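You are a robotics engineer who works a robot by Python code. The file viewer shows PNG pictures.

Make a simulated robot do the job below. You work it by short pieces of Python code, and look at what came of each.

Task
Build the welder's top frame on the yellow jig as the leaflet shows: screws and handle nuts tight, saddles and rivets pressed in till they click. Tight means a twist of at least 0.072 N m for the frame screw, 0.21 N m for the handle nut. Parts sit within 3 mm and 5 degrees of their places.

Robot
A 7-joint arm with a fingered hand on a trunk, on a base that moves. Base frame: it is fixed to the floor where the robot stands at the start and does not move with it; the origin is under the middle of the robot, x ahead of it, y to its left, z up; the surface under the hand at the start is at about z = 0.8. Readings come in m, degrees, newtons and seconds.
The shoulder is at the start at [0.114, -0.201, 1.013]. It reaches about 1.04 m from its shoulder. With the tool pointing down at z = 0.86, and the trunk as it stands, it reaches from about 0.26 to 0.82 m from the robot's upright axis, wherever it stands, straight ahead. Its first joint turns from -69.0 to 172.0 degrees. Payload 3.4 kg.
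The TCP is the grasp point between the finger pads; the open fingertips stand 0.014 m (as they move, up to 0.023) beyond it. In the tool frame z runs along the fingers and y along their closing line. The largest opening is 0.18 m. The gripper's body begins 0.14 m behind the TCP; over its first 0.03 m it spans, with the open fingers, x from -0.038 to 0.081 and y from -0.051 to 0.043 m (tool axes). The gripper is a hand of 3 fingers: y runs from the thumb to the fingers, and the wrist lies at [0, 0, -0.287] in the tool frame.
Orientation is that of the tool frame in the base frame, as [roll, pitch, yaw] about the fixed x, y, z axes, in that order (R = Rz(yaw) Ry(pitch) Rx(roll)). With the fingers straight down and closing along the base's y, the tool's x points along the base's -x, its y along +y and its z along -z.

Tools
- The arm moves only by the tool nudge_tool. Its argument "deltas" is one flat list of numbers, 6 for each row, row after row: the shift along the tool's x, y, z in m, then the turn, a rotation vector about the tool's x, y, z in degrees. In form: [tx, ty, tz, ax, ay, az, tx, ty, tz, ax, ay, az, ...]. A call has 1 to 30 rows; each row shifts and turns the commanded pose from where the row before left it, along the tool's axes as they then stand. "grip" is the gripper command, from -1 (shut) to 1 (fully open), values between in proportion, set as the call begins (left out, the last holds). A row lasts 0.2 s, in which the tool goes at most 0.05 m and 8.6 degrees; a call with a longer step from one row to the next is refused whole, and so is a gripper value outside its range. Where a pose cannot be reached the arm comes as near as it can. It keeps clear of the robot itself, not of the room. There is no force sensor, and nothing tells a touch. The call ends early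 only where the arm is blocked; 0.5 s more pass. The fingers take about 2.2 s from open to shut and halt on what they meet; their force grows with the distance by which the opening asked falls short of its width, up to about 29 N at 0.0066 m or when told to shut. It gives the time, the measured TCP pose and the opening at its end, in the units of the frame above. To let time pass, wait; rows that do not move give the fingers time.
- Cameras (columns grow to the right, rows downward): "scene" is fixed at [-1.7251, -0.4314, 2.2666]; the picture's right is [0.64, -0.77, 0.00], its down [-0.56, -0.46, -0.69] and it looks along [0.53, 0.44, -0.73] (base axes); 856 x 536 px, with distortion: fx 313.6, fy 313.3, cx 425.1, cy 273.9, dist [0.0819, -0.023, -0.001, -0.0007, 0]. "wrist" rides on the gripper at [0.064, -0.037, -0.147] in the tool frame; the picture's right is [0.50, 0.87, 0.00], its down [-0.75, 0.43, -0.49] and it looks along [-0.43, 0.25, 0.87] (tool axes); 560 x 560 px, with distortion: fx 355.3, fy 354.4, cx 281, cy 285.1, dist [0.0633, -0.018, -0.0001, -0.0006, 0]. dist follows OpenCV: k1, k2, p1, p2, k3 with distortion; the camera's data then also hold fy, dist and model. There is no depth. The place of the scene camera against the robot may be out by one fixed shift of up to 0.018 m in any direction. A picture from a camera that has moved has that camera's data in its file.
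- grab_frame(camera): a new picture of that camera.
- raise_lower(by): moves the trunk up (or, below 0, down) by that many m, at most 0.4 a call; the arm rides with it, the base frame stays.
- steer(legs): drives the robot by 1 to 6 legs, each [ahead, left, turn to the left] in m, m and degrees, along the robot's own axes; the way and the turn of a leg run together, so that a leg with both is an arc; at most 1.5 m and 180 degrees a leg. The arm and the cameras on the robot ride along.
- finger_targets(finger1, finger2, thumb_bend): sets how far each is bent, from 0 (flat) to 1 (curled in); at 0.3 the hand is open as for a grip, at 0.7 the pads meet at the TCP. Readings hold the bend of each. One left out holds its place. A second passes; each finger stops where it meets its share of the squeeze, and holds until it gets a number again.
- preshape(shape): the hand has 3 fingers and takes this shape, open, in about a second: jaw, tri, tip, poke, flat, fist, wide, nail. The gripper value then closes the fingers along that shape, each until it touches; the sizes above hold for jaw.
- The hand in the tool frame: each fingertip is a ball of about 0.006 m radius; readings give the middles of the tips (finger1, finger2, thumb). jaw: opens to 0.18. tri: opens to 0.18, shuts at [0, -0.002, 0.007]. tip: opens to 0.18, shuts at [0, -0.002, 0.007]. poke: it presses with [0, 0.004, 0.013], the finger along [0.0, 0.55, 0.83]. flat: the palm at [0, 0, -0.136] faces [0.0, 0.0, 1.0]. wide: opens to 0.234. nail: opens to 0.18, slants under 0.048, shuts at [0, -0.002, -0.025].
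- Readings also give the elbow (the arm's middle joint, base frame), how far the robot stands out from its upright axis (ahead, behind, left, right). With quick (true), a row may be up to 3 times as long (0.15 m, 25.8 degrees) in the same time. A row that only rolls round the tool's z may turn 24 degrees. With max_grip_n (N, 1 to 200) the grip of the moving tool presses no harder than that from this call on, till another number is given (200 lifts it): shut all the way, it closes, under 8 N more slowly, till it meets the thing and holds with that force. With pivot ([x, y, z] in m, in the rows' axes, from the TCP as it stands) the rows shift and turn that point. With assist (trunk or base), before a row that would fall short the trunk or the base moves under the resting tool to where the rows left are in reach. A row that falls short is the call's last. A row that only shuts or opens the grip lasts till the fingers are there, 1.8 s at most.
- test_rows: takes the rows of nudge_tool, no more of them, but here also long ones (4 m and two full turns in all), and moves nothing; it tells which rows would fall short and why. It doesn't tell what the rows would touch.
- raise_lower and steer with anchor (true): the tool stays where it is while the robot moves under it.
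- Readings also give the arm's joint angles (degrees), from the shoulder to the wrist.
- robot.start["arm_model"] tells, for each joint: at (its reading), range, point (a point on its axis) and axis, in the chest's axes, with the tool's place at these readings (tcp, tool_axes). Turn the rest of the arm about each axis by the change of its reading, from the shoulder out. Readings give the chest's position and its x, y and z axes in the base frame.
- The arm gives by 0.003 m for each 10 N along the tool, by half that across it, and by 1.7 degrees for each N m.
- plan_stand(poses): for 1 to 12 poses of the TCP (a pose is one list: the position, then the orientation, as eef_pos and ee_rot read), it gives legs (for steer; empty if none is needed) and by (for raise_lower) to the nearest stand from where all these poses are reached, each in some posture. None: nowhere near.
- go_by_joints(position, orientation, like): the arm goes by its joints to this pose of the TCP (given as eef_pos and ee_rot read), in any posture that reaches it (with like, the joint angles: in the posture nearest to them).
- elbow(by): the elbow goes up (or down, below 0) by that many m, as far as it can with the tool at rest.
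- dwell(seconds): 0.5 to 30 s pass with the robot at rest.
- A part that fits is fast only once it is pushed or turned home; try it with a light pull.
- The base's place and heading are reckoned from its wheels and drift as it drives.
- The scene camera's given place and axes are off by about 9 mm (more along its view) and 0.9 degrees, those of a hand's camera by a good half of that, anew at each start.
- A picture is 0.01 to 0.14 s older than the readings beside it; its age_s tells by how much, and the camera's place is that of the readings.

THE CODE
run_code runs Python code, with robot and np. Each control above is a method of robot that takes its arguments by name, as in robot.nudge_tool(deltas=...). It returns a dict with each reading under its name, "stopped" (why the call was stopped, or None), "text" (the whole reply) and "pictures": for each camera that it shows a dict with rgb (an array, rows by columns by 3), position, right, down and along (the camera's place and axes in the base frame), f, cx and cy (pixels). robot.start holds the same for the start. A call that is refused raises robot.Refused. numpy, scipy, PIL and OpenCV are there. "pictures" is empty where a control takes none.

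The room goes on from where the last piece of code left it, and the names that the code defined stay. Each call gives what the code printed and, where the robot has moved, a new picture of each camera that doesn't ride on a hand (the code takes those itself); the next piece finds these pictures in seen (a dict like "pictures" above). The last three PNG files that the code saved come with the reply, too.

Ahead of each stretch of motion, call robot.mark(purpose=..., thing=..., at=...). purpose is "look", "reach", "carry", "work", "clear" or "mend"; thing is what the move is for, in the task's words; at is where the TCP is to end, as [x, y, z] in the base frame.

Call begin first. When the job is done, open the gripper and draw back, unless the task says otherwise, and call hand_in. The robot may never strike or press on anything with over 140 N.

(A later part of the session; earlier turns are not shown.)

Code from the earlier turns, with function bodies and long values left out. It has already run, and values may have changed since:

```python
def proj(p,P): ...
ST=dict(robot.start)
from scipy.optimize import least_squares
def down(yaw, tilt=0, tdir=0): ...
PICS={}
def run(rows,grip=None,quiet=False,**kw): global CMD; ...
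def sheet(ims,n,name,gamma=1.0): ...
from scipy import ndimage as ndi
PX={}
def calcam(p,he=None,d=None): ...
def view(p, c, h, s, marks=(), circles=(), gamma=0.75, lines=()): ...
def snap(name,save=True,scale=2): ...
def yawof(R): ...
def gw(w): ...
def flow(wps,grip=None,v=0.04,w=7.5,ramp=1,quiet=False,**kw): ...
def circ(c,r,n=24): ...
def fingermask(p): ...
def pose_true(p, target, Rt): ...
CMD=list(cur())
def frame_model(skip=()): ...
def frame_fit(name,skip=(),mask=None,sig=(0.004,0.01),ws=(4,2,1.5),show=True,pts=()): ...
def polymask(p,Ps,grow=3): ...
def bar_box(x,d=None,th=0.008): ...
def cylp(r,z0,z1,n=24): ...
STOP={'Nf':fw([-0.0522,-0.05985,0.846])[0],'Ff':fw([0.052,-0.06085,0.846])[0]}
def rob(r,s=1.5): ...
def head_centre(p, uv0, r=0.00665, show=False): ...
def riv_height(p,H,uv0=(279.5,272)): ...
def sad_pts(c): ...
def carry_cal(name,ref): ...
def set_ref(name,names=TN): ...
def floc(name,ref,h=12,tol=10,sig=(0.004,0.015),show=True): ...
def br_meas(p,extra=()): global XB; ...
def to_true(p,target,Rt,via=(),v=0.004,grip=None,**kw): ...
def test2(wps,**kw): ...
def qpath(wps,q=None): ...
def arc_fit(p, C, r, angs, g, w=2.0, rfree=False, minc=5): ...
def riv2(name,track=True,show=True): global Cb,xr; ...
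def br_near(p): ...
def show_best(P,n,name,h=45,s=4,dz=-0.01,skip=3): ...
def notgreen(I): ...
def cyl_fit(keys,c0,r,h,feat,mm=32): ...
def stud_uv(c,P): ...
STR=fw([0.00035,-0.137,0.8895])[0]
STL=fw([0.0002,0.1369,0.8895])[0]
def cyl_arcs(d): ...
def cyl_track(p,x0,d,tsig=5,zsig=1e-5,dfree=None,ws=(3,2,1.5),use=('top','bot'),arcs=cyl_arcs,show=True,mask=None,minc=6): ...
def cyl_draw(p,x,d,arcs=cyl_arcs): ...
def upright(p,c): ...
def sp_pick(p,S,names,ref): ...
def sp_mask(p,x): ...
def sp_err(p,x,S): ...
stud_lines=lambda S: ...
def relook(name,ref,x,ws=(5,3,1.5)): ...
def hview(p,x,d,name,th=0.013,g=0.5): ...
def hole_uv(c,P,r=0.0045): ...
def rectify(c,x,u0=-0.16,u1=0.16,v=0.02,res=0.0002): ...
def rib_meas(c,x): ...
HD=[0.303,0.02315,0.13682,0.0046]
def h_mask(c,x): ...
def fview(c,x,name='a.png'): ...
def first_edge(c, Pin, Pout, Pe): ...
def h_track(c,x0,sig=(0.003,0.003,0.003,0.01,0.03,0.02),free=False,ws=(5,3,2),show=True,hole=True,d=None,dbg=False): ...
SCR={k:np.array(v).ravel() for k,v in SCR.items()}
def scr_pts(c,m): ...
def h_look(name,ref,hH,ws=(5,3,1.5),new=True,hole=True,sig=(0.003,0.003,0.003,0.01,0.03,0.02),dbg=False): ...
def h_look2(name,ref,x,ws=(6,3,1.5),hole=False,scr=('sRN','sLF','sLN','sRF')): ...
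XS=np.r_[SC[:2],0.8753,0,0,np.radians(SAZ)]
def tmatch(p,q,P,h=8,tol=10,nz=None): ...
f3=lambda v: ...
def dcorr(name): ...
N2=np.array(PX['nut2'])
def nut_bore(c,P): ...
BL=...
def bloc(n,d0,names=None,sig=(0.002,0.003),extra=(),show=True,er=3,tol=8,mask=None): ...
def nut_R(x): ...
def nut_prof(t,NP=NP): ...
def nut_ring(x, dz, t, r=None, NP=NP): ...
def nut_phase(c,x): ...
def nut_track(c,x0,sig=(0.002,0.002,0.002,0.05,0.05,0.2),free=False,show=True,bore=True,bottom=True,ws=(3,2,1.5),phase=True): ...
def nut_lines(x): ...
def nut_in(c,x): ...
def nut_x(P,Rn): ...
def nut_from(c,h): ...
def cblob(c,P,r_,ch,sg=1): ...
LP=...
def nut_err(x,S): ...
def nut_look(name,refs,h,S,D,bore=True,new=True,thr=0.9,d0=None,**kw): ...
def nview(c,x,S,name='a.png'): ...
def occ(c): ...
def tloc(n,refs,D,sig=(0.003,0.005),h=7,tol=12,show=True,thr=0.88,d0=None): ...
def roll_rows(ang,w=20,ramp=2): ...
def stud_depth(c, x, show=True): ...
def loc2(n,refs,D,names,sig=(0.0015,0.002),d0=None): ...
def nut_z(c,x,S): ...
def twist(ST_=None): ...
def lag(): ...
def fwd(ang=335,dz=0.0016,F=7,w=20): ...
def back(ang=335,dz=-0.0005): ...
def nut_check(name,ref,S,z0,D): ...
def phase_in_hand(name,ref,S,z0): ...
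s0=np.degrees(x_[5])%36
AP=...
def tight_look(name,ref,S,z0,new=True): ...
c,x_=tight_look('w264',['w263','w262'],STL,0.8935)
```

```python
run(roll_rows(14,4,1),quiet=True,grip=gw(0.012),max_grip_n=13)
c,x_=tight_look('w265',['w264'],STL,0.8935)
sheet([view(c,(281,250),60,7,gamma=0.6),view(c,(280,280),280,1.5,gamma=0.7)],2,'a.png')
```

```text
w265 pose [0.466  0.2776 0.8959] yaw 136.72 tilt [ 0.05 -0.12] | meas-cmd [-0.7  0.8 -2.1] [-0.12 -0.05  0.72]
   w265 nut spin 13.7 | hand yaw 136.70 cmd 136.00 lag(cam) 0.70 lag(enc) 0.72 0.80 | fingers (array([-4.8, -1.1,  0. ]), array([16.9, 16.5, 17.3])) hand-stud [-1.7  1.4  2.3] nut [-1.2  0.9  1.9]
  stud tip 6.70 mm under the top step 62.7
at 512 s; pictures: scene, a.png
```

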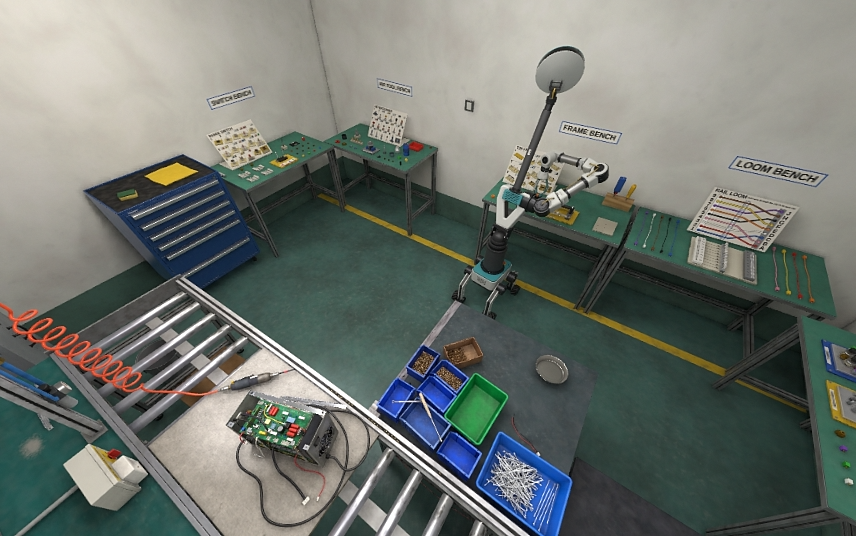

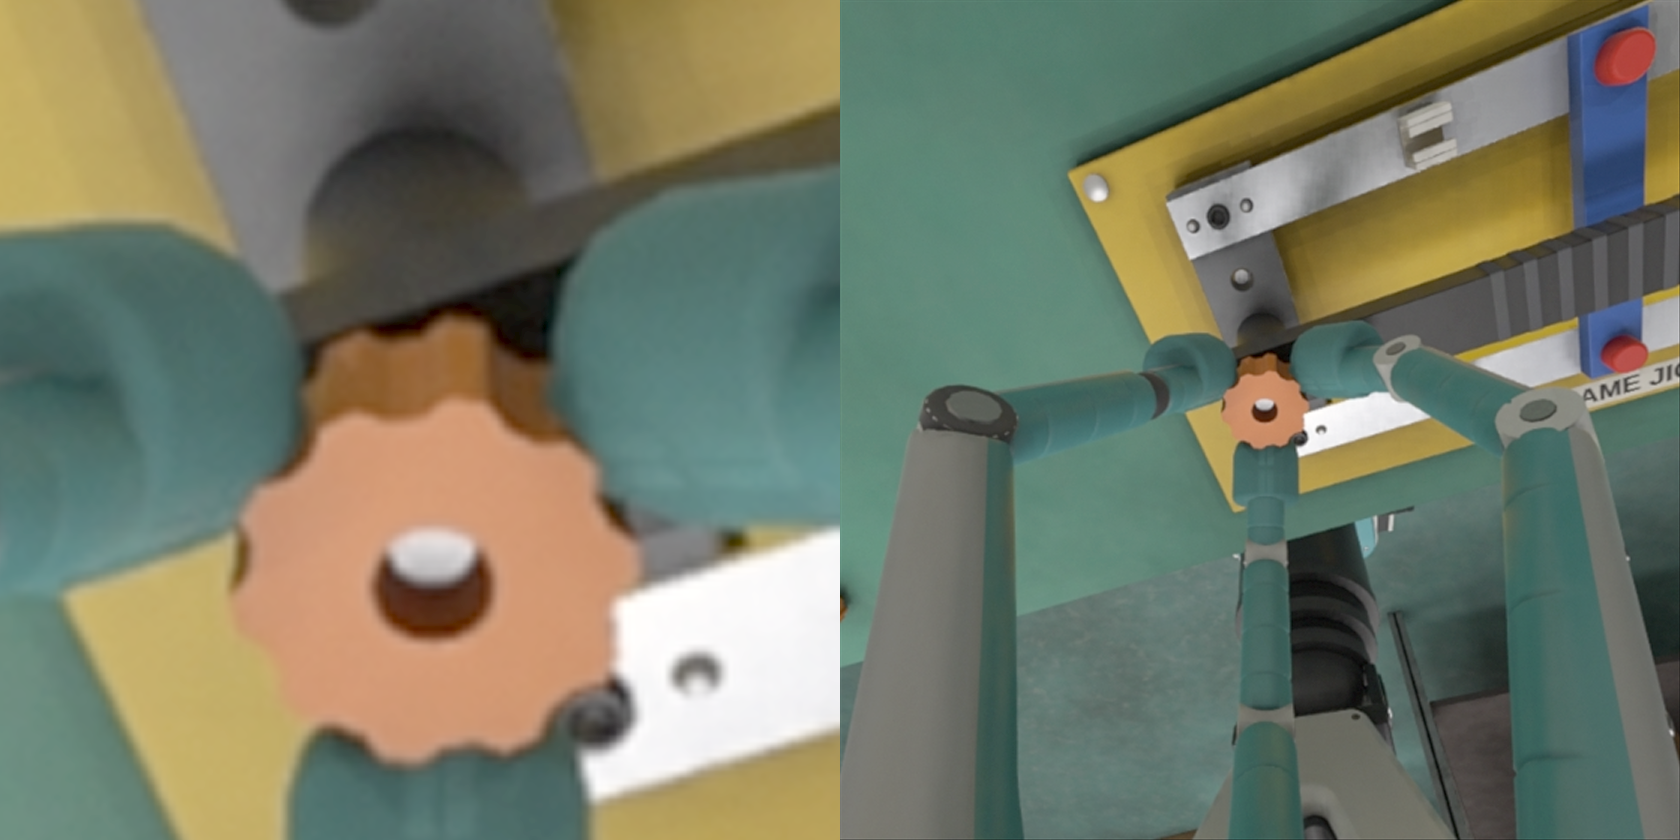

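```python
run(roll_rows(9,3,1),quiet=True)
c,x_=tight_look('w266',['w265'],STL,0.8935)
for n in ('w254','w256','w258','w260','w262','w263','w264','w265','w266'):
    print(n,round((yawof(PICS[n]['pose'][1])-yawof(PICS[n]['cmd'][1])+180)%360-180,2))
```

```text
w266 pose [0.4663 0.2771 0.897 ] yaw 127.79 tilt [ 0.35 -0.34] | meas-cmd [-0.5  0.4 -1. ] [-0.34 -0.34  0.79]
   w266 nut spin 9.4 | hand yaw 127.92 cmd 127.00 lag(cam) 0.92 lag(enc) 0.79 0.70 | fingers (array([ 7.6, -0.8,  0. ]), array([18.7, 15.2, 17.3])) hand-stud [-2.5  2.1  1.5] nut [-0.9  1.4  1.7]
  stud tip 6.40 mm under the top step 67.3
w254 0.09
w256 0.02
w258 -0.06
w260 0.15
w262 0.28
w263 0.06
w264 0.57
w265 0.72
w266 0.79
at 513 s; pictures: scene
```

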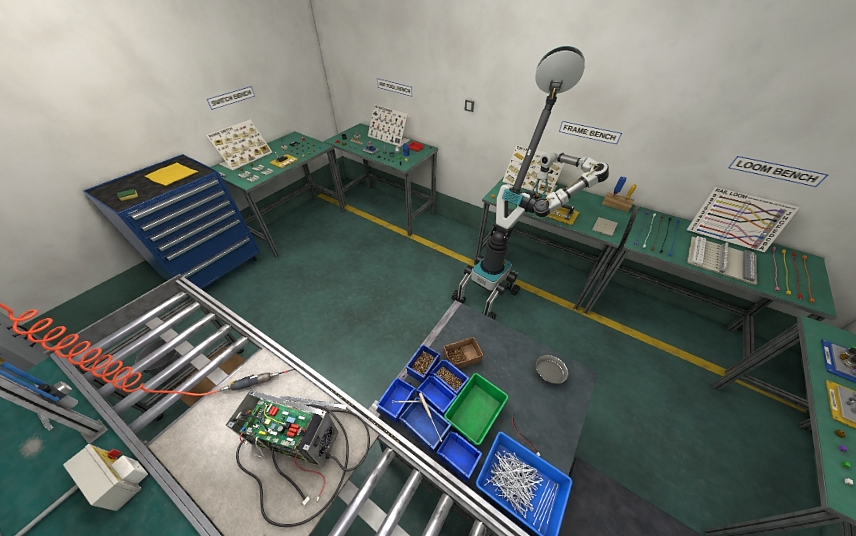

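```python
robot.mark(purpose='clear',thing='handle nut',at=[float(STL[0]),float(STL[1]),0.92])
run([[0]*6],grip=gw(0.046),quiet=True)
c,x_=tight_look('w267',['w266'],STL,0.8935)
c=loc2('w267','w261',LP,['sLF','sLN','LHF','sRF'],sig=(0.002,0.003));x_=nut_track(c,np.r_[STL[:2],0.895,0,0,0],sig=(0.003,0.003,0.002,0.05,0.05,0.5));print(nut_z(c,x_,STL))
L=[M[1] for M in frame_model(('Ne','Fe'))]+[circ(P,0.005) for P in SCR.values()]+[circ(PX['C2'],0.0045),circ(PX['C1'],0.0045)]
sheet([view(c,(281,250),60,7,gamma=0.6),view(c,(340,200),210,2,gamma=0.7,lines=L)],2,'a.png')
```

```text
w267 pose [0.4662 0.278  0.896 ] yaw 127.33 tilt [ 0.22 -0.35] | meas-cmd [-0.5  1.3 -2.1] [-0.35 -0.22  0.33]
   w267 nut spin 10.2 | hand yaw 127.41 cmd 127.00 lag(cam) 0.41 lag(enc) 0.33 0.30 | fingers (array([ 1.6, -1.1,  0.6]), array([28.8, 28.8, 28.9])) hand-stud [-2.2  1.8  1.8] nut [-1.2  1.5  1.1]
  stud tip 6.70 mm under the top step 54.6
  bloc w267 [ 0.81  2.8  -2.68 -0.27  0.22  0.03] true-cmd [ 0.3  4.1 -4.7] {'LHF': 1.7, 'sLF': 2.1, 'C1': 0.1}
  nut top [0.468  0.2805 0.8926] tilt [-0.1   0.13] spin 10.2 | in hand [ 0.84 -0.6   0.74] [0.33 0.37] {'top': (155, 0.37), 'bore': (31, 0.67), 'bot': (40, 0.18)} 
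(0.89322, 1.17)
at 514 s; pictures: scene, a.png
```

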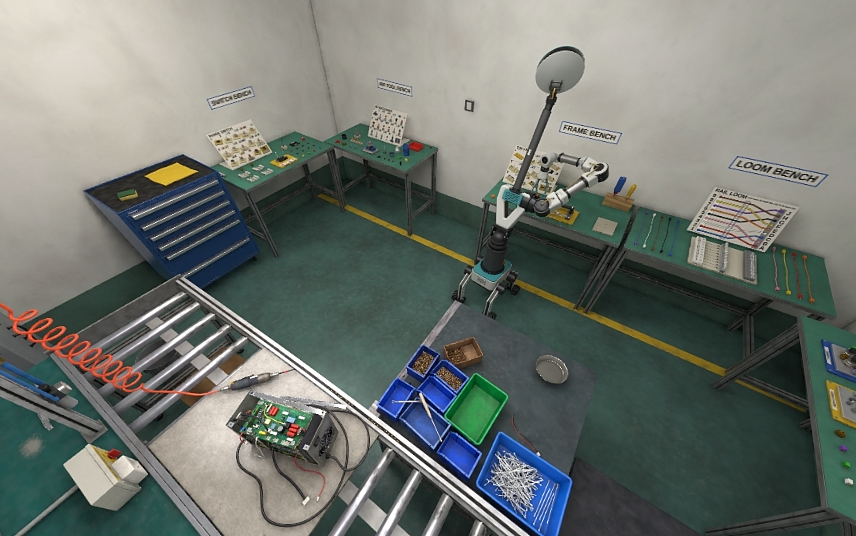

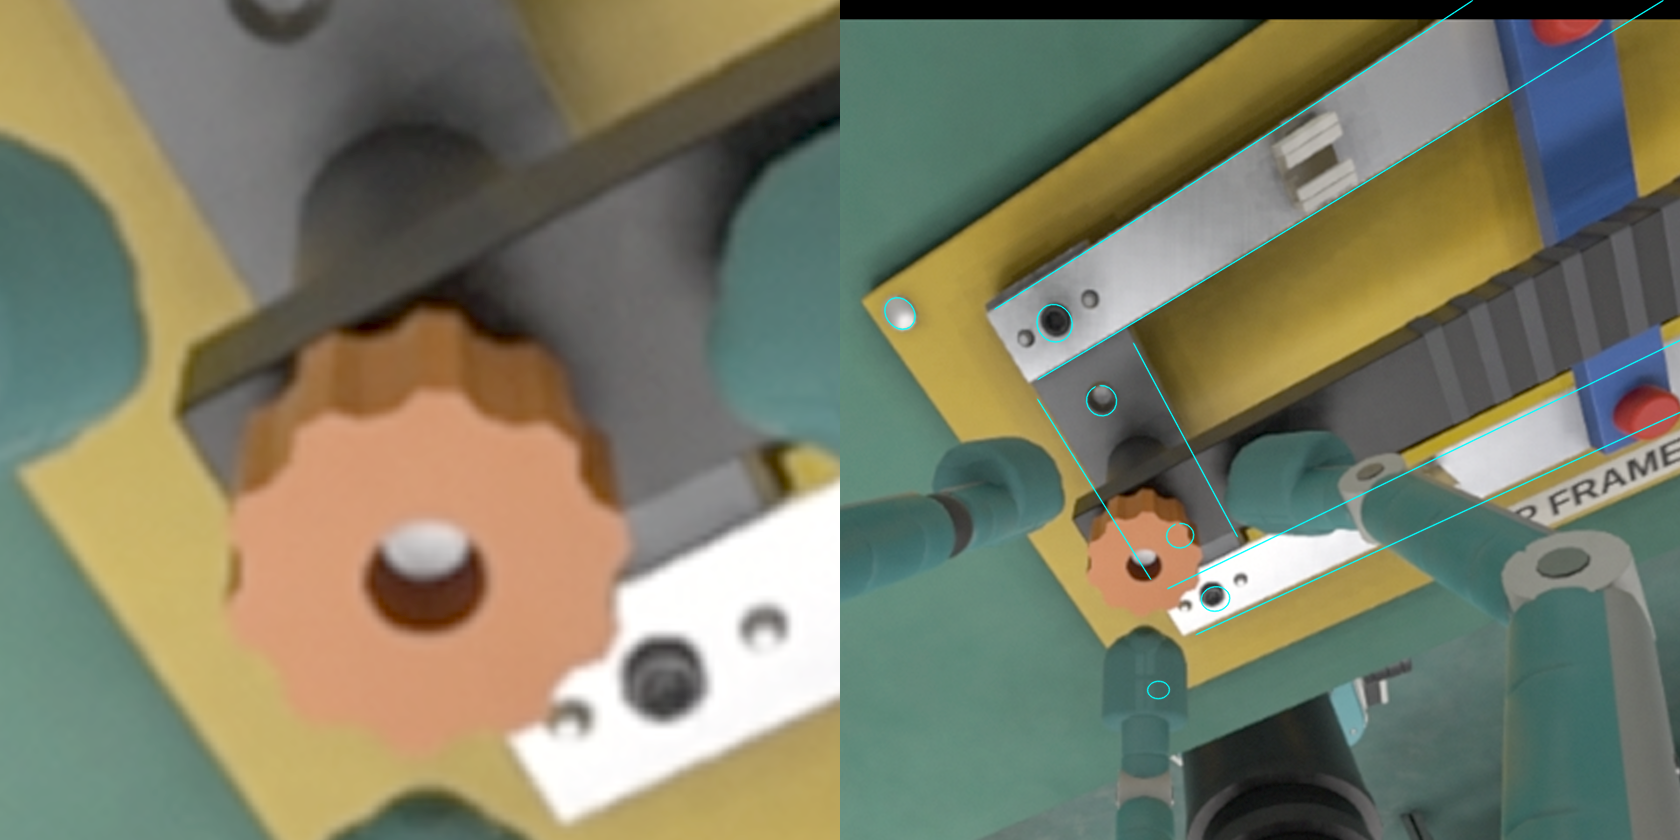

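```python
robot.mark(purpose='work',thing='handle nut',at=[float(STL[0]),float(STL[1]),0.896])
run([[0]*6],grip=gw(0.012),max_grip_n=20,quiet=True)
run(roll_rows(20,5,1),quiet=True)
c,x_=tight_look('w268',['w267'],STL,0.8935)
sheet([view(c,(281,250),60,7,gamma=0.6),view(c,(340,200),210,2,gamma=0.7,lines=L)],2,'a.png')
```

```text
w268 pose [0.4668 0.2783 0.8962] yaw 107.43 tilt [ 0.06 -0.07] | meas-cmd [ 0.   1.5 -1.8] [-0.07 -0.06  0.43]
   w268 nut spin 9.5 | hand yaw 107.41 cmd 107.00 lag(cam) 0.41 lag(enc) 0.43 0.30 | fingers (array([-10.2, -16.3,   0.3]), array([16.8, 15.2, 16.8])) hand-stud [-1.1  2.6 -0.1] nut [0.2 1.9 0.1]
  stud tip 6.70 mm under the top step 49.9
at 518 s; pictures: scene, a.png
```

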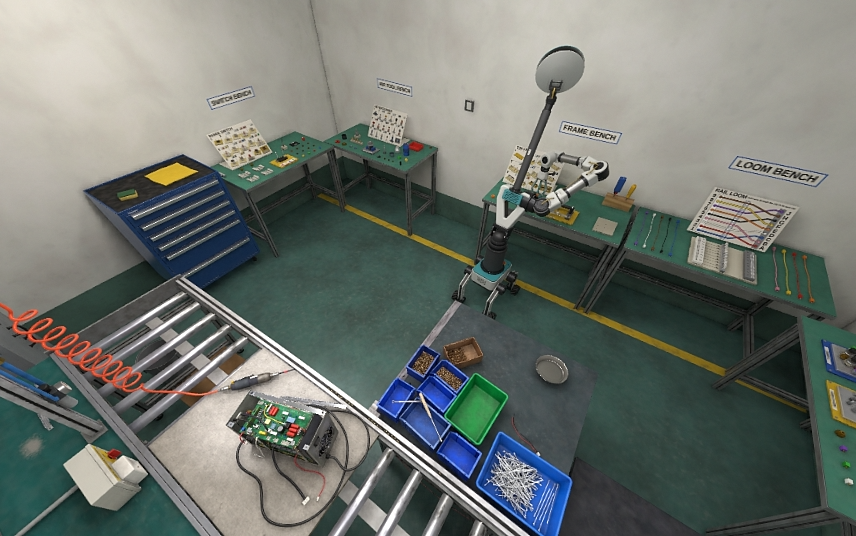

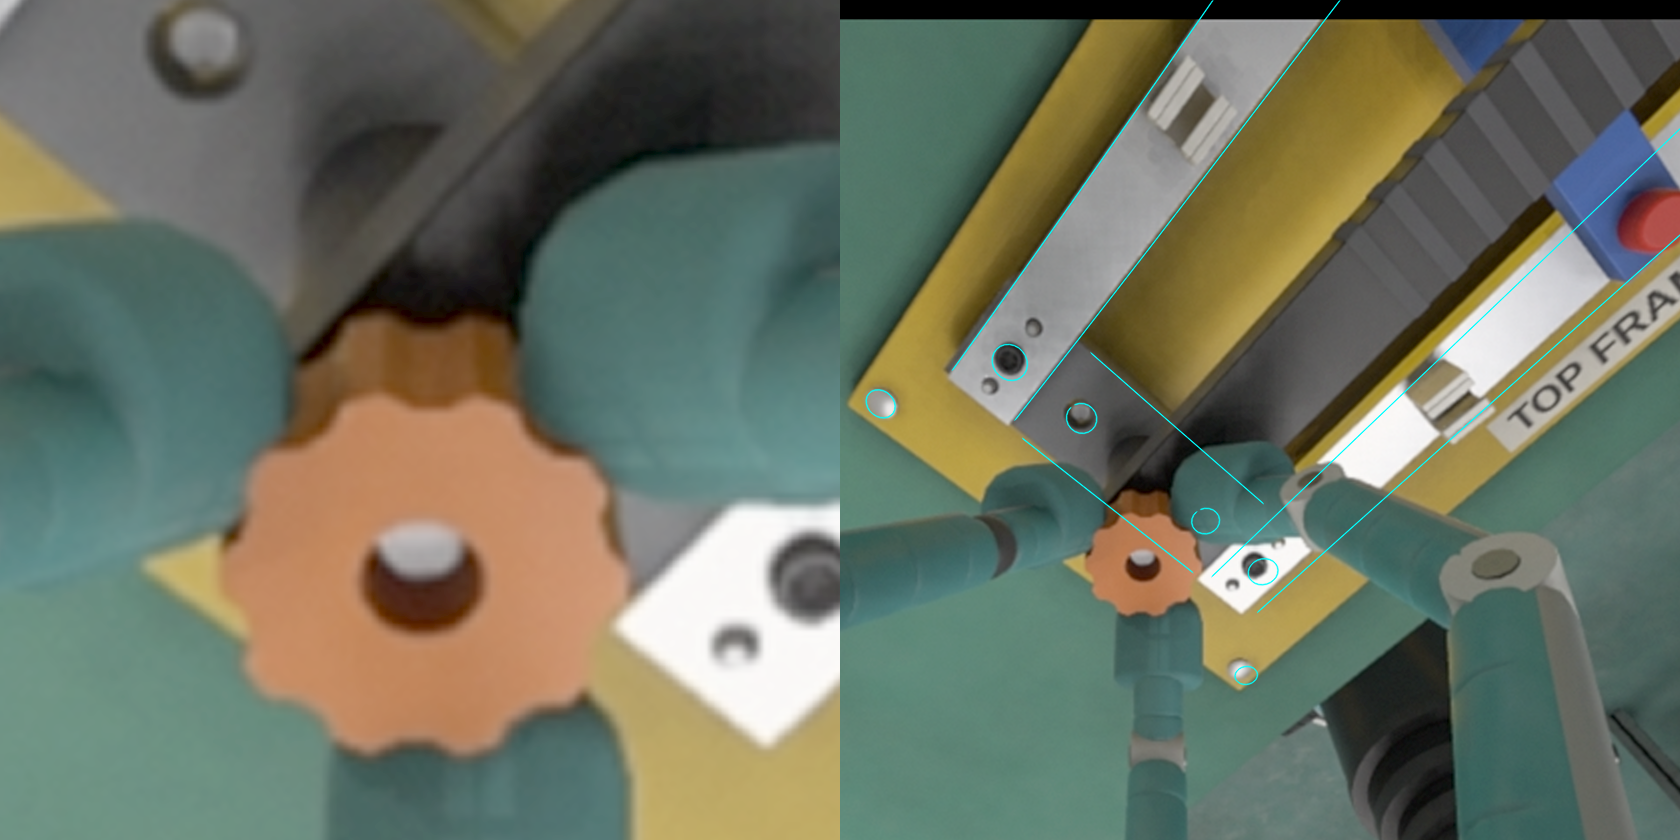

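```python
def fit_pts(n,pts,d0,sig):
    X=np.array([p_[0] for p_ in pts]);U=np.array([p_[1] for p_ in pts])
    s=least_squares(lambda d:np.r_[((proj(calcam(PICS[n],None,d),X)-U)/0.4).ravel(),(d-d0)[:3]/sig[0],(d-d0)[3:]/sig[1]],d0,x_scale=0.001,loss='soft_l1',f_scale=1.5)
    c=calcam(PICS[n],None,s.x);return c,s.x,np.linalg.norm(proj(c,X)-U,axis=1)
d0=np.array([0.0005,0.002,-0.0005,0,0,0]);ims=[]
for n in ('w263','w264','w265','w266','w267','w268'):
    cc=calcam(PICS[n],None,d0);PICS[n]['cal']=cc;a,R=cc['pose']
    pts=[(PX['C1'],cblob(cc,PX['C1'],0.0045,[-0.3,-0.3,1])[0]),(SCR['sLF'],cblob(cc,SCR['sLF'],0.005,None,-1)[0])]
    for P,r_,ch,sg in ((PX['C2'],0.0045,[-0.3,-0.3,1],1),(SCR['sLN'],0.005,None,-1)):
        u=proj(cc,P)[0]
        if not ndi.binary_erosion(fingermask(cc),iterations=4)[int(u[1]),int(u[0])]:
            uv,q_=cblob(cc,P,r_,ch,sg)
            if 0.88<q_<1.2 and np.linalg.norm(uv-u)<4: pts.append((P,uv))
    c,d,e=fit_pts(n,pts,d0,(0.001,0.002));PICS[n]['cal']=c
    c=frame_fit(n,skip=('Ne','Fe','LHN','LHF'),mask=h_mask(c,XS)|polymask(c,[a+cylp(0.016,-0.001,0.02)@R.T],3),ws=(2,1.5),pts=[(P,uv,1.5) for P,uv in pts],sig=(0.002,0.004))
    x_=nut_track(c,np.r_[STL[:2],0.895,0,0,0],sig=(0.003,0.003,0.002,0.05,0.05,0.5),show=False,bore=False)
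    print('     ',len(pts),np.round([np.linalg.norm(proj(c,P)[0]-uv) for P,uv in pts],1),'lag %.2f'%(yawof(c['pose'][1])-yawof(PICS[n]['cmd'][1])),'spin %.1f'%(np.degrees(x_[5])%36),'hand',np.round((c['pose'][0]-STL)*1000,1),'nut',np.round((x_[:3]-STL)*1000,1),np.round(np.degrees(nut_R(x_)[:2,2]),1))
    if n in ('w267','w268'): ims.append(view(c,(340,200),210,2,gamma=0.7,lines=L))
sheet(ims,2,'a.png')
```

```text
frame w263 [ 3.57  2.27 -2.88 -0.82  1.4   0.01] true-cmd [ 1.8  3.1 -3.9] No:17/0.30 Ni:20/0.13 Fi:36/0.28 Fo:32/0.43 Lb:6/0.49 Lo:9/1.41
      4 [0.1 0.5 0.8 0.8] lag 0.08 spin 14.0 hand [0.4 0.  4.6] nut [1.  0.2 4.5] [1. 1.]
  frame w264 [ 0.56  4.34 -2.97 -0.88  0.96  0.24] true-cmd [ 1.   4.5 -3.6] No:18/0.11 Ni:6/0.11 Fi:29/0.17 Fo:33/0.89 Lb:8/0.38 Lo:7/0.42
      3 [0.7 0.5 0.9] lag 0.82 spin 27.1 hand [-0.4  1.4  4.9] nut [0.4 0.8 4.7] [0.7 0.8]
  frame w265 [ 2.07  4.25 -2.05 -0.66  1.14 -0.01] true-cmd [ 1.4  5.  -4.2] No:16/0.26 Ni:14/0.18 Fi:30/0.10 Fo:34/0.38 Lb:8/0.75 Lo:6/0.24
      2 [0.6 0.5] lag 0.72 spin 13.7 hand [-0.   1.9  4.4] nut [0.6 1.4 4.1] [0.8 0.4]
  frame w266 [ 0.39  4.09 -1.53 -0.47  0.44  0.17] true-cmd [-0.1  4.4 -2.5] No:16/0.13 Ni:14/0.12 Fi:30/0.11 Fo:31/0.33 Lb:5/0.54 Lo:5/0.46
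      3 [1.2 1.2 1.1] lag 0.96 spin 9.5 hand [-1.4  1.3  6. ] nut [0.1 0.6 6.1] [-0.   0.3]
  frame w267 [ 0.7   2.81 -0.22 -0.41  0.33  0.11] true-cmd [ 0.2  4.1 -2.3] No:23/0.08 Ni:14/0.14 Fi:30/0.18 Fo:31/0.25 Lb:6/0.41 Lo:7/0.41
      3 [1.3 1.2 1.1] lag 0.44 spin 10.3 hand [-1.2  1.   6.3] nut [-0.3  0.7  5.5] [0.  0.2]
  frame w268 [-0.23  3.15 -0.56 -0.7   0.11  0.16] true-cmd [-0.2  4.6 -2.4] No:19/0.13 Ni:23/0.10 Fi:27/0.19 Fo:23/0.23 Lb:7/0.66
      4 [1.2 1.1 0.2 0.9] lag 0.58 spin 9.6 hand [-1.6  1.5  6.1] nut [-0.3  0.9  6.2] [-0.1  0.3]
at 518 s; pictures: a.png
```

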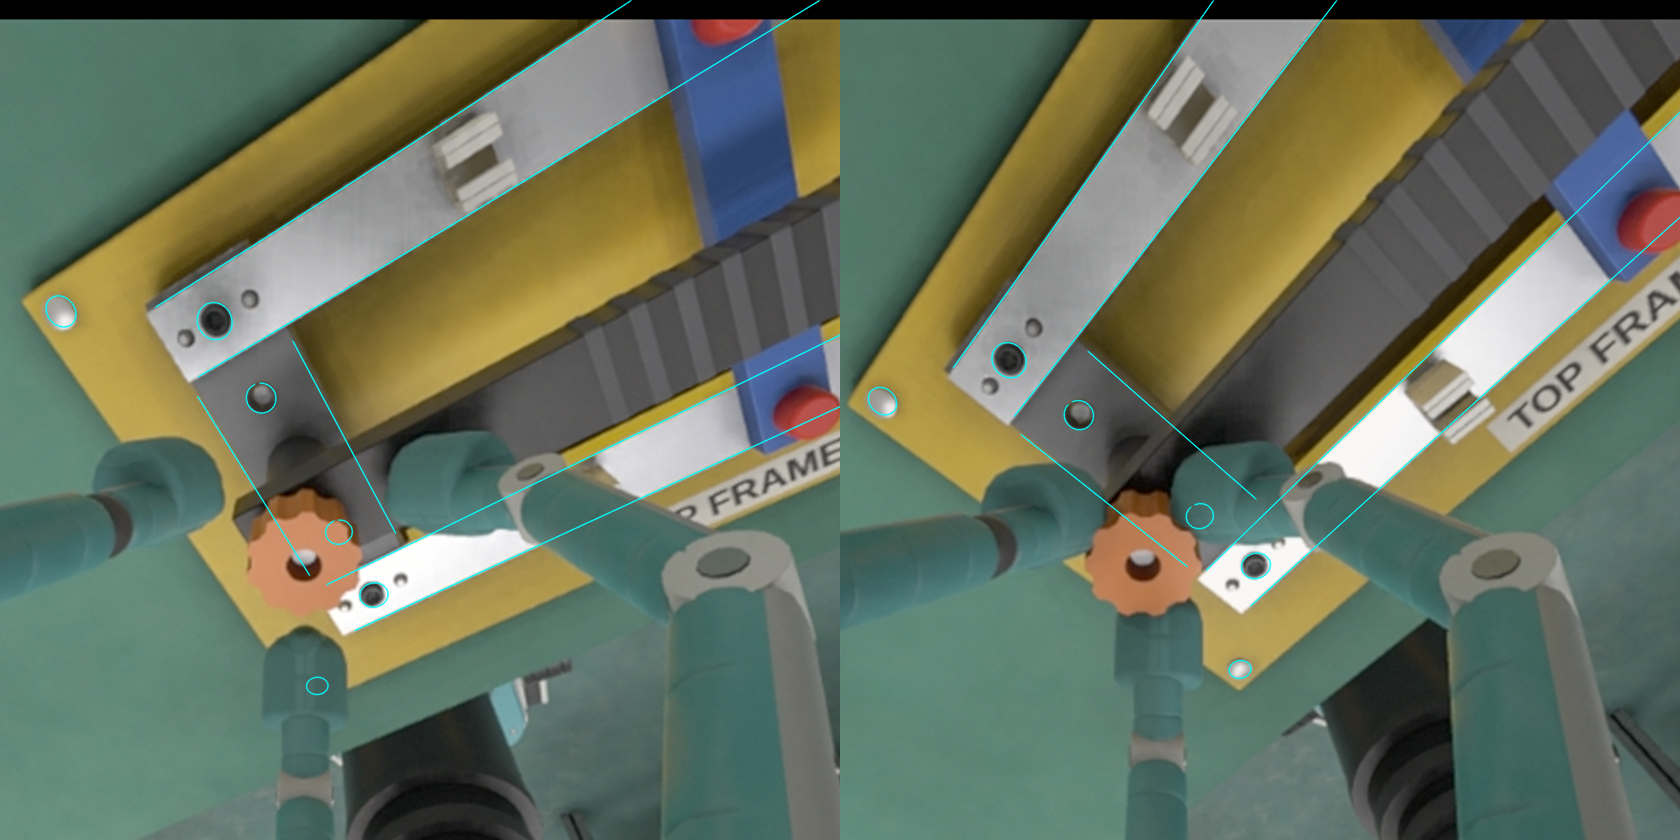

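```python
def tight_look(name,S,z0,new=True,d0=np.array([0.0005,0.0025,-0.0005,0,0,0]),pic=True):
    if new: snap(name,False)
    n=name;cc=calcam(PICS[n],None,d0);PICS[n]['cal']=cc;a,R=cc['pose'];pts=[]
    m=ndi.binary_erosion(fingermask(cc),iterations=2)|polymask(cc,[a+cylp(0.0145,-0.001,0.015)@R.T,bar_box(XS,HD,0.0135)],1).astype(bool)
    for P,r_,ch,sg in [(PX[k],0.0045,[-0.3,-0.3,1],1) for k in ('C1','C2','C3','C4')]+[(P,0.005,None,-1) for P in SCR.values()]:
        u=proj(cc,P)[0]
        if 12<u[0]<548 and 12<u[1]<548 and not m[int(u[1]),int(u[0])]:
            uv,q_=cblob(cc,P,r_,ch,sg)
            if 0.88<q_<1.2 and np.linalg.norm(uv-u)<6: pts.append((P,uv))
    c,d,e=fit_pts(n,pts,d0,(0.0015,0.002));PICS[n]['cal']=c
    c=frame_fit(n,skip=('Ne','Fe','LHN','LHF','RHN','RHF'),mask=h_mask(c,XS)|polymask(c,[a+cylp(0.016,-0.001,0.02)@R.T],3),ws=(2,1.5),pts=[(P,uv,1.5) for P,uv in pts],sig=(0.002,0.003),show=False)
    x_=nut_track(c,np.r_[S[:2],z0,0,0,0],sig=(0.003,0.003,0.002,0.05,0.05,0.5),show=False,bore=False)
    yc=yawof(PICS[n]['cmd'][1]);w=lambda a:(a+180)%360-180
    print('  ',n,len(pts),'cmd yaw %.1f lag cam %.2f enc %.2f %.2f'%(yc,w(yawof(c['pose'][1])-yc),w(yawof(PICS[n]['pose'][1])-yc),lag()),'spin %.1f'%(np.degrees(x_[5])%36),'hand',np.round((c['pose'][0]-S)*1000,1),'nut',np.round((x_[:3]-S)*1000,1),'fingers',twist());stud_depth(c,x_)
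    if pic: sheet([view(c,(281,260),70,6,gamma=0.6),view(c,(280,280),280,1.5,gamma=0.7,lines=L)],2,'a.png')
    return c,x_
run(roll_rows(18,5,1),quiet=True)
c,x_=tight_look('w269',STL,0.8955)
```

```text
w269 pose [0.4666 0.2767 0.8968] yaw 89.82 tilt [ 0.02 -0.19] | meas-cmd [-0.2 -0.1 -1.3] [-0.19 -0.02  0.82]
   w269 2 cmd yaw 89.0 lag cam 0.92 enc 0.82 0.90 spin 32.5 hand [-1.  -0.2  6.7] nut [ 0.2 -0.1  6.6] fingers (array([ -7.6, -11.6,   0.3]), array([15.2, 16.6, 16.8]))
  stud tip 6.90 mm under the top step 34.9
at 520 s; pictures: scene, a.png
```

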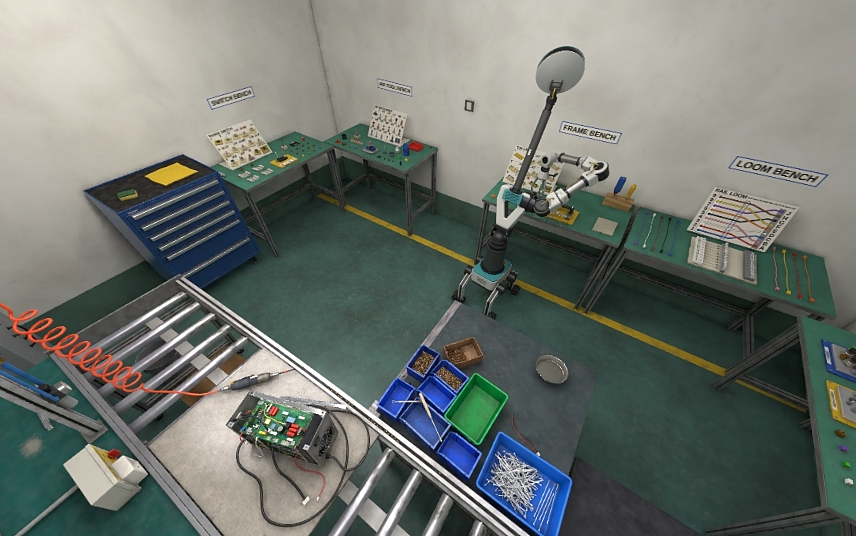

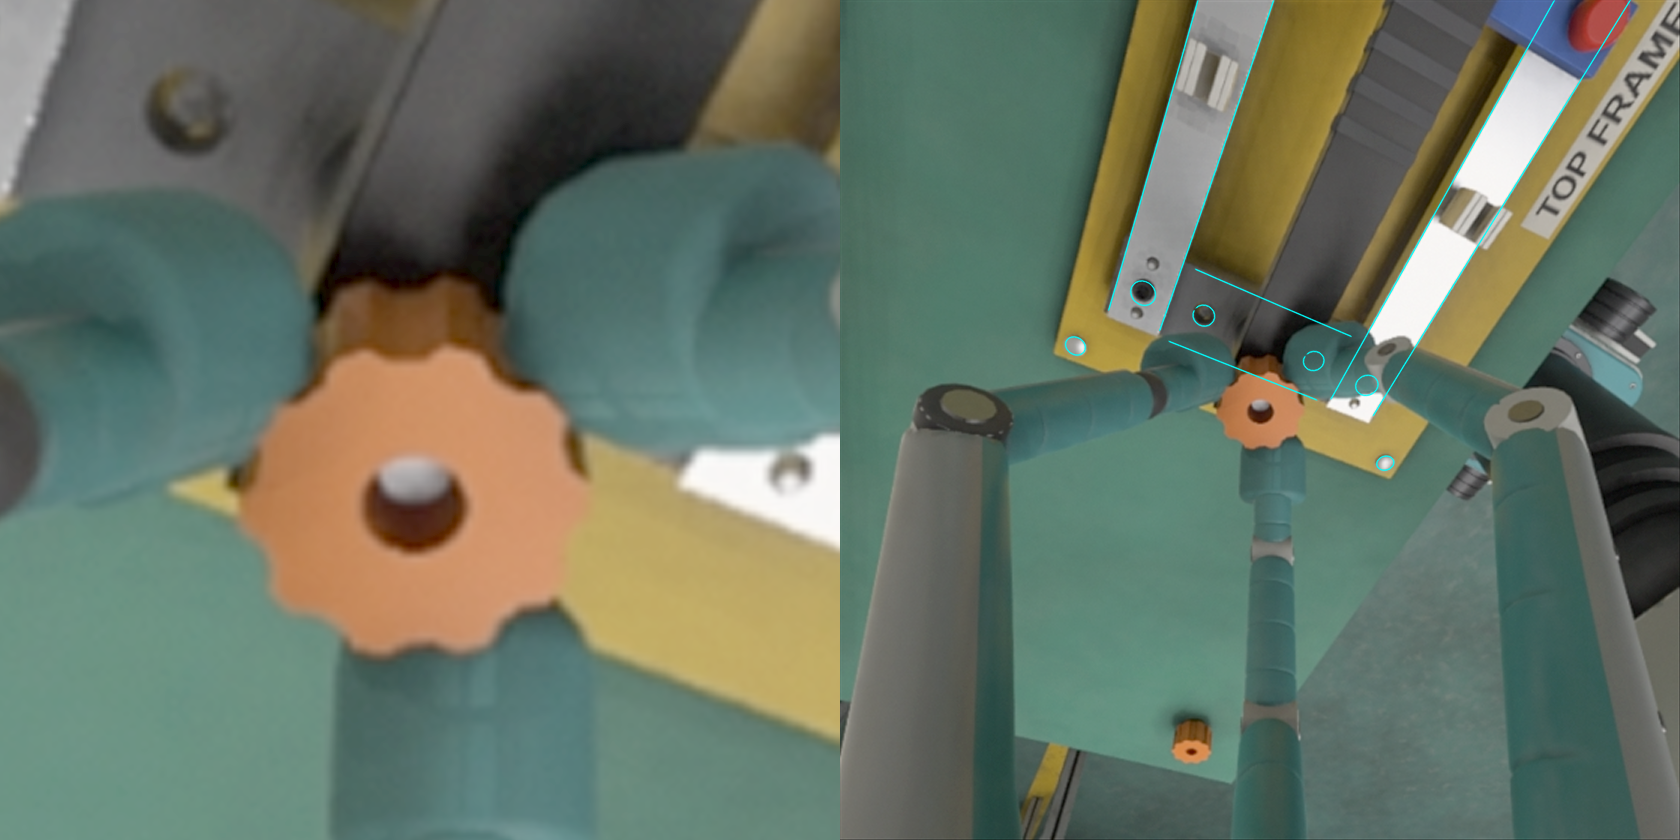

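```python
robot.mark(purpose='clear',thing='handle nut',at=[float(STL[0]),float(STL[1]),0.92])
j0=ST['joint angles'];run([[0]*6],grip=gw(0.046),quiet=True);print(j0,ST['joint angles'])
c,x_=tight_look('w270',STL,0.8955)
c2=tloc('w270','w269',AP,thr=0.9,sig=(0.002,0.004));print('spring-back (cam)',yawof(PICS['w269']['cal']['pose'][1])-yawof(c2['pose'][1]),(c2['pose'][0]-PICS['w269']['cal']['pose'][0])*1000)
```

```text
[152.4, 34.1, -109.7, 119.5, -56.0, 79.9, 76.0] [152.5, 34.1, -109.9, 119.4, -55.9, 79.9, 76.6]
w270 pose [0.4654 0.2782 0.8974] yaw 89.11 tilt [ 0.04 -0.03] | meas-cmd [-1.3  1.4 -0.7] [-0.03 -0.04  0.11]
   w270 1 cmd yaw 89.0 lag cam 0.31 enc 0.11 0.10 spin 33.0 hand [-1.4  1.   7.7] nut [-0.3  0.8  6.7] fingers (array([-2.7, -0.9,  0. ]), array([29.2, 29.4, 29.3]))
  stud tip 7.10 mm under the top step 43.8
  tloc w270 [ 1.72  2.41 -0.62 -0.49  0.2   0.17] true-cmd [ 0.4  3.8 -1.3] {'C2': 0.1, 'pLF': 0.6, 'tNd': 0.2, 'tFd': 0.8, 'T3': 0.2, 'J2': 0.2}
spring-back (cam) 0.6371862782823428 [0.0021 0.877  0.565 ]
at 522 s; pictures: scene, a.png
```

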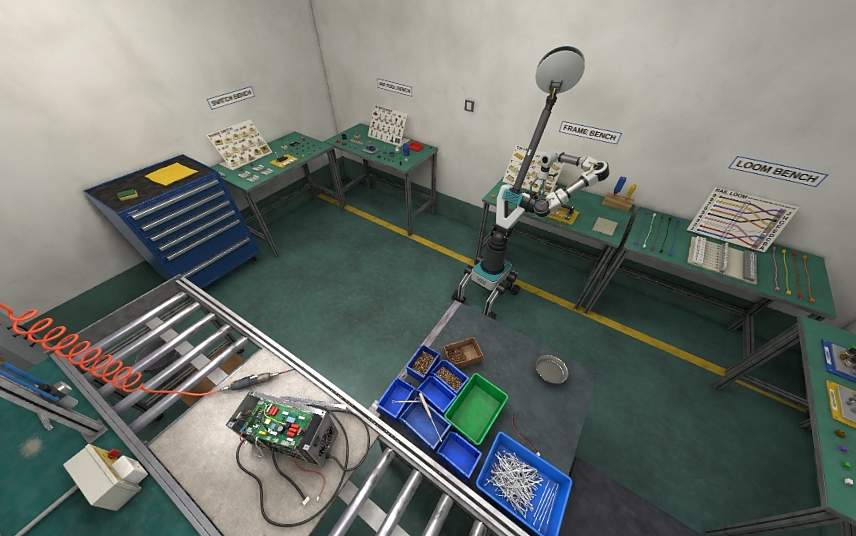

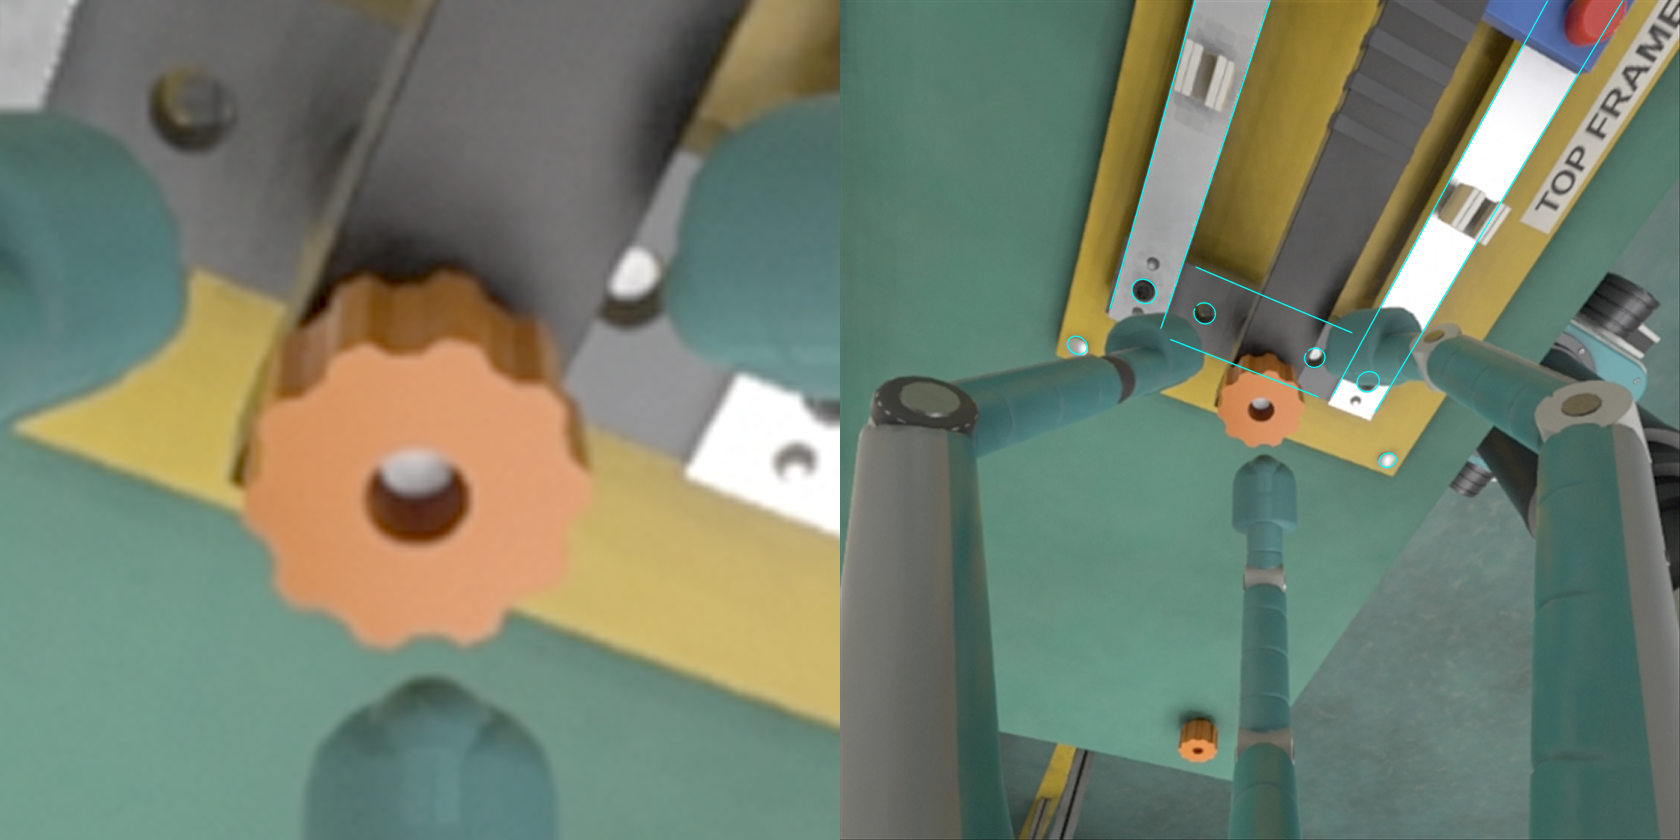

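```python
OFF=np.array([0.0005,0.003,-0.0012]);p0=CMD[0]+OFF
Y2=200
wps=[(p0+[0,0,0.02],CMD[1],0.012),(p0+[-0.012,0.03,0.028],down(100),0.025),(np.r_[N2[0]+0.01,N2[1]-0.03,0.875],down(Y2-12)),(np.r_[N2[:2],0.85],down(Y2),0.015)]
r=test2(wps+[(np.r_[N2[:2],0.82],down(Y2),0.015)]);print(r['text'])
qpath([wps[0],wps[1],(np.r_[0.41,0.43,0.9],down(145)),wps[2],wps[3],(np.r_[N2[:2],0.82],down(Y2)),(np.r_[0.37,0.53,0.9],down(210)),(np.r_[0.42,0.35,0.93],down(240)),(np.r_[0.47,0.15,0.925],down(275)),(np.r_[STR[:2],0.917],down(295)),(np.r_[STR[:2],0.9],down(295))])
```

```text
20 every row is in reach
every row is in reach
fingertips at the last pose, as now bent (base frame): [[0.378, 0.578, 0.812], [0.331, 0.559, 0.812], [0.339, 0.609, 0.812]]
[0.467 0.28  0.917] [ 153.   35. -109.  118.  -54.   82.   75.] 0.0
[0.455 0.31  0.925] [ 152.   31. -106.  116.  -53.   82.   68.] 0.0
[0.41 0.43 0.9 ] [145.  11. -96. 110. -56.  80.  39.] 0.0
[0.36  0.554 0.875] [142. -10. -92.  97. -58.  80.   5.] 0.0
[0.35  0.584 0.85 ] [139. -15. -92.  93. -61.  79.  -5.] 0.0
[0.35  0.584 0.82 ] [137. -16. -95.  95. -63.  76.  -4.] 0.0
[0.37 0.53 0.9 ] [139.  -6. -88.  99. -60.  85. -17.] 0.0
[0.42 0.35 0.93] [134.  23. -82. 116. -61.  95. -54.] 0.0
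[0.47  0.15  0.925] [ 126.   56.  -75.  121.  -66.  109. -115.] 0.0
[0.5   0.008 0.917] [ 124.   74.  -76.  114.  -74.  114. -162.] 0.0
[0.5   0.008 0.9  ] [ 123.   75.  -77.  115.  -75.  112. -162.] 0.0
at 522 s; pictures: scene
```

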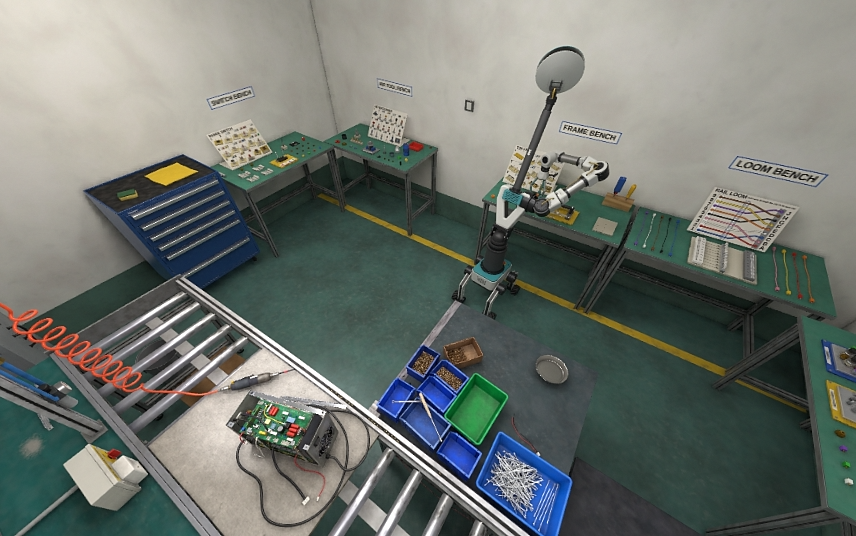

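```python
robot.mark(purpose='reach',thing='handle nut',at=[float(N2[0]),float(N2[1]),0.82])
flow(wps,w=8.4);print(ST['elbow'])
p=snap('w271')
```

```text
t 526.2 pos [0.3501, 0.5812, 0.8509] rot [179.8, 0.0, 20.0] w 0.0467 q [136.7, -15.9, -88.9, 93.1, -64.1, 82.6, -2.7] stop None
   meas-cmd mm [ 0.7 -0.2 -0.3] deg [-0.19 -0.07 -0.  ]
[0.4853, 0.2568, 1.1696]
w271 pose [0.3485 0.5822 0.8505] yaw 200.09 tilt [0.12 0.1 ] | meas-cmd [-0.9  0.8 -0.7] [ 0.1  -0.12  0.09]
at 526 s; pictures: scene, w271.png
```

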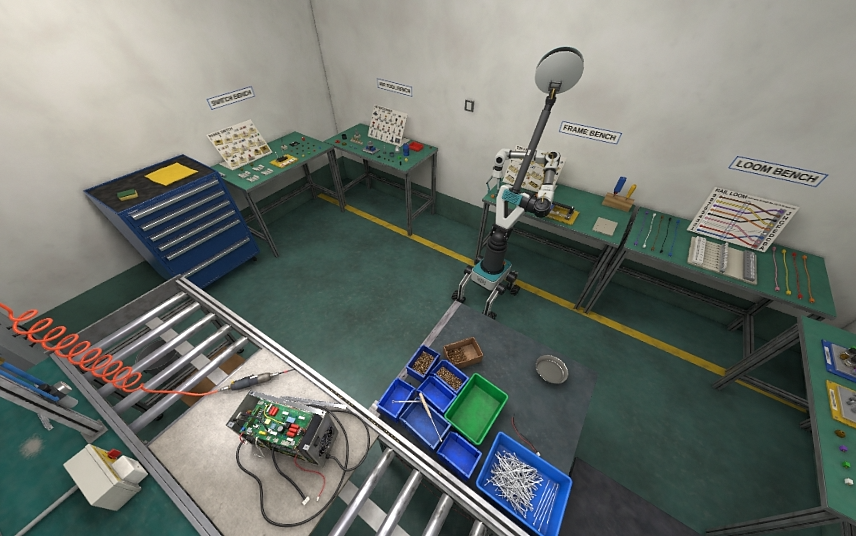

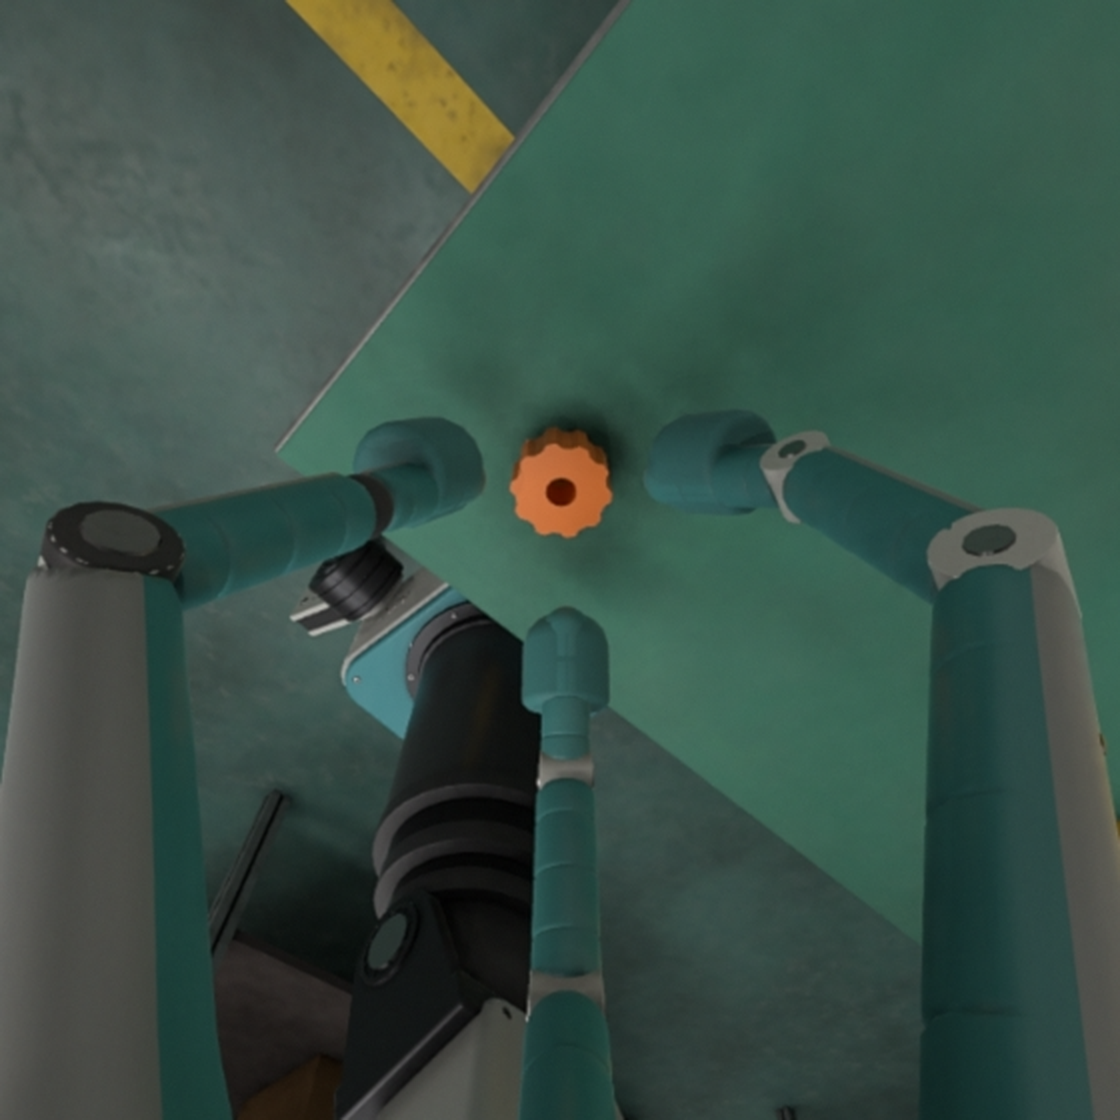

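```python
c=PICS['w271']['cal']=calcam(PICS['w271'],None,np.array([0.0003,0.0015,-0.0003,0,0,0]))
xn=nut_track(c,np.r_[N2[:2],0.8188,0,0,0],sig=(0.003,0.003,0.001,0.01,0.01,0.5));a,R=c['pose'];print(a)
G=xn[:3]+[0,0,0.0018];pc,Rc=pose_true(c,G,R)
flow([(pc+[0,0,0.012],Rc,0.012),(pc,Rc,0.006)],ramp=1,quiet=True)
snap('w272',False);c=carry_cal('w272','w271');xn=nut_track(c,xn,sig=(0.003,0.003,0.002,0.01,0.01,0.5))
nview(c,xn,STL)
```

```text
nut top [0.3494 0.5858 0.8183] tilt [ 0.04 -0.03] spin -10.6 | in hand [ 1.18 -1.78 31.91] [ 0.17 -0.01] {'top': (160, 0.13), 'bore': (32, 0.07), 'bot': (40, 0.18)} 
[0.3488 0.5837 0.8502]
w272 pose [0.3487 0.5832 0.8197] yaw 200.10 tilt [0.13 0.04] | meas-cmd [-1.2 -0.3 -1.4] [ 0.04 -0.13  0.1 ]
  nut top [0.3493 0.5847 0.8183] tilt [-0.05  0.01] spin -10.5 | in hand [0.2  0.09 1.05] [ 0.1  -0.01] {'top': (160, 0.13), 'bore': (32, 0.09), 'bot': (40, 0.15)}
at 528 s; pictures: scene, a.png
```

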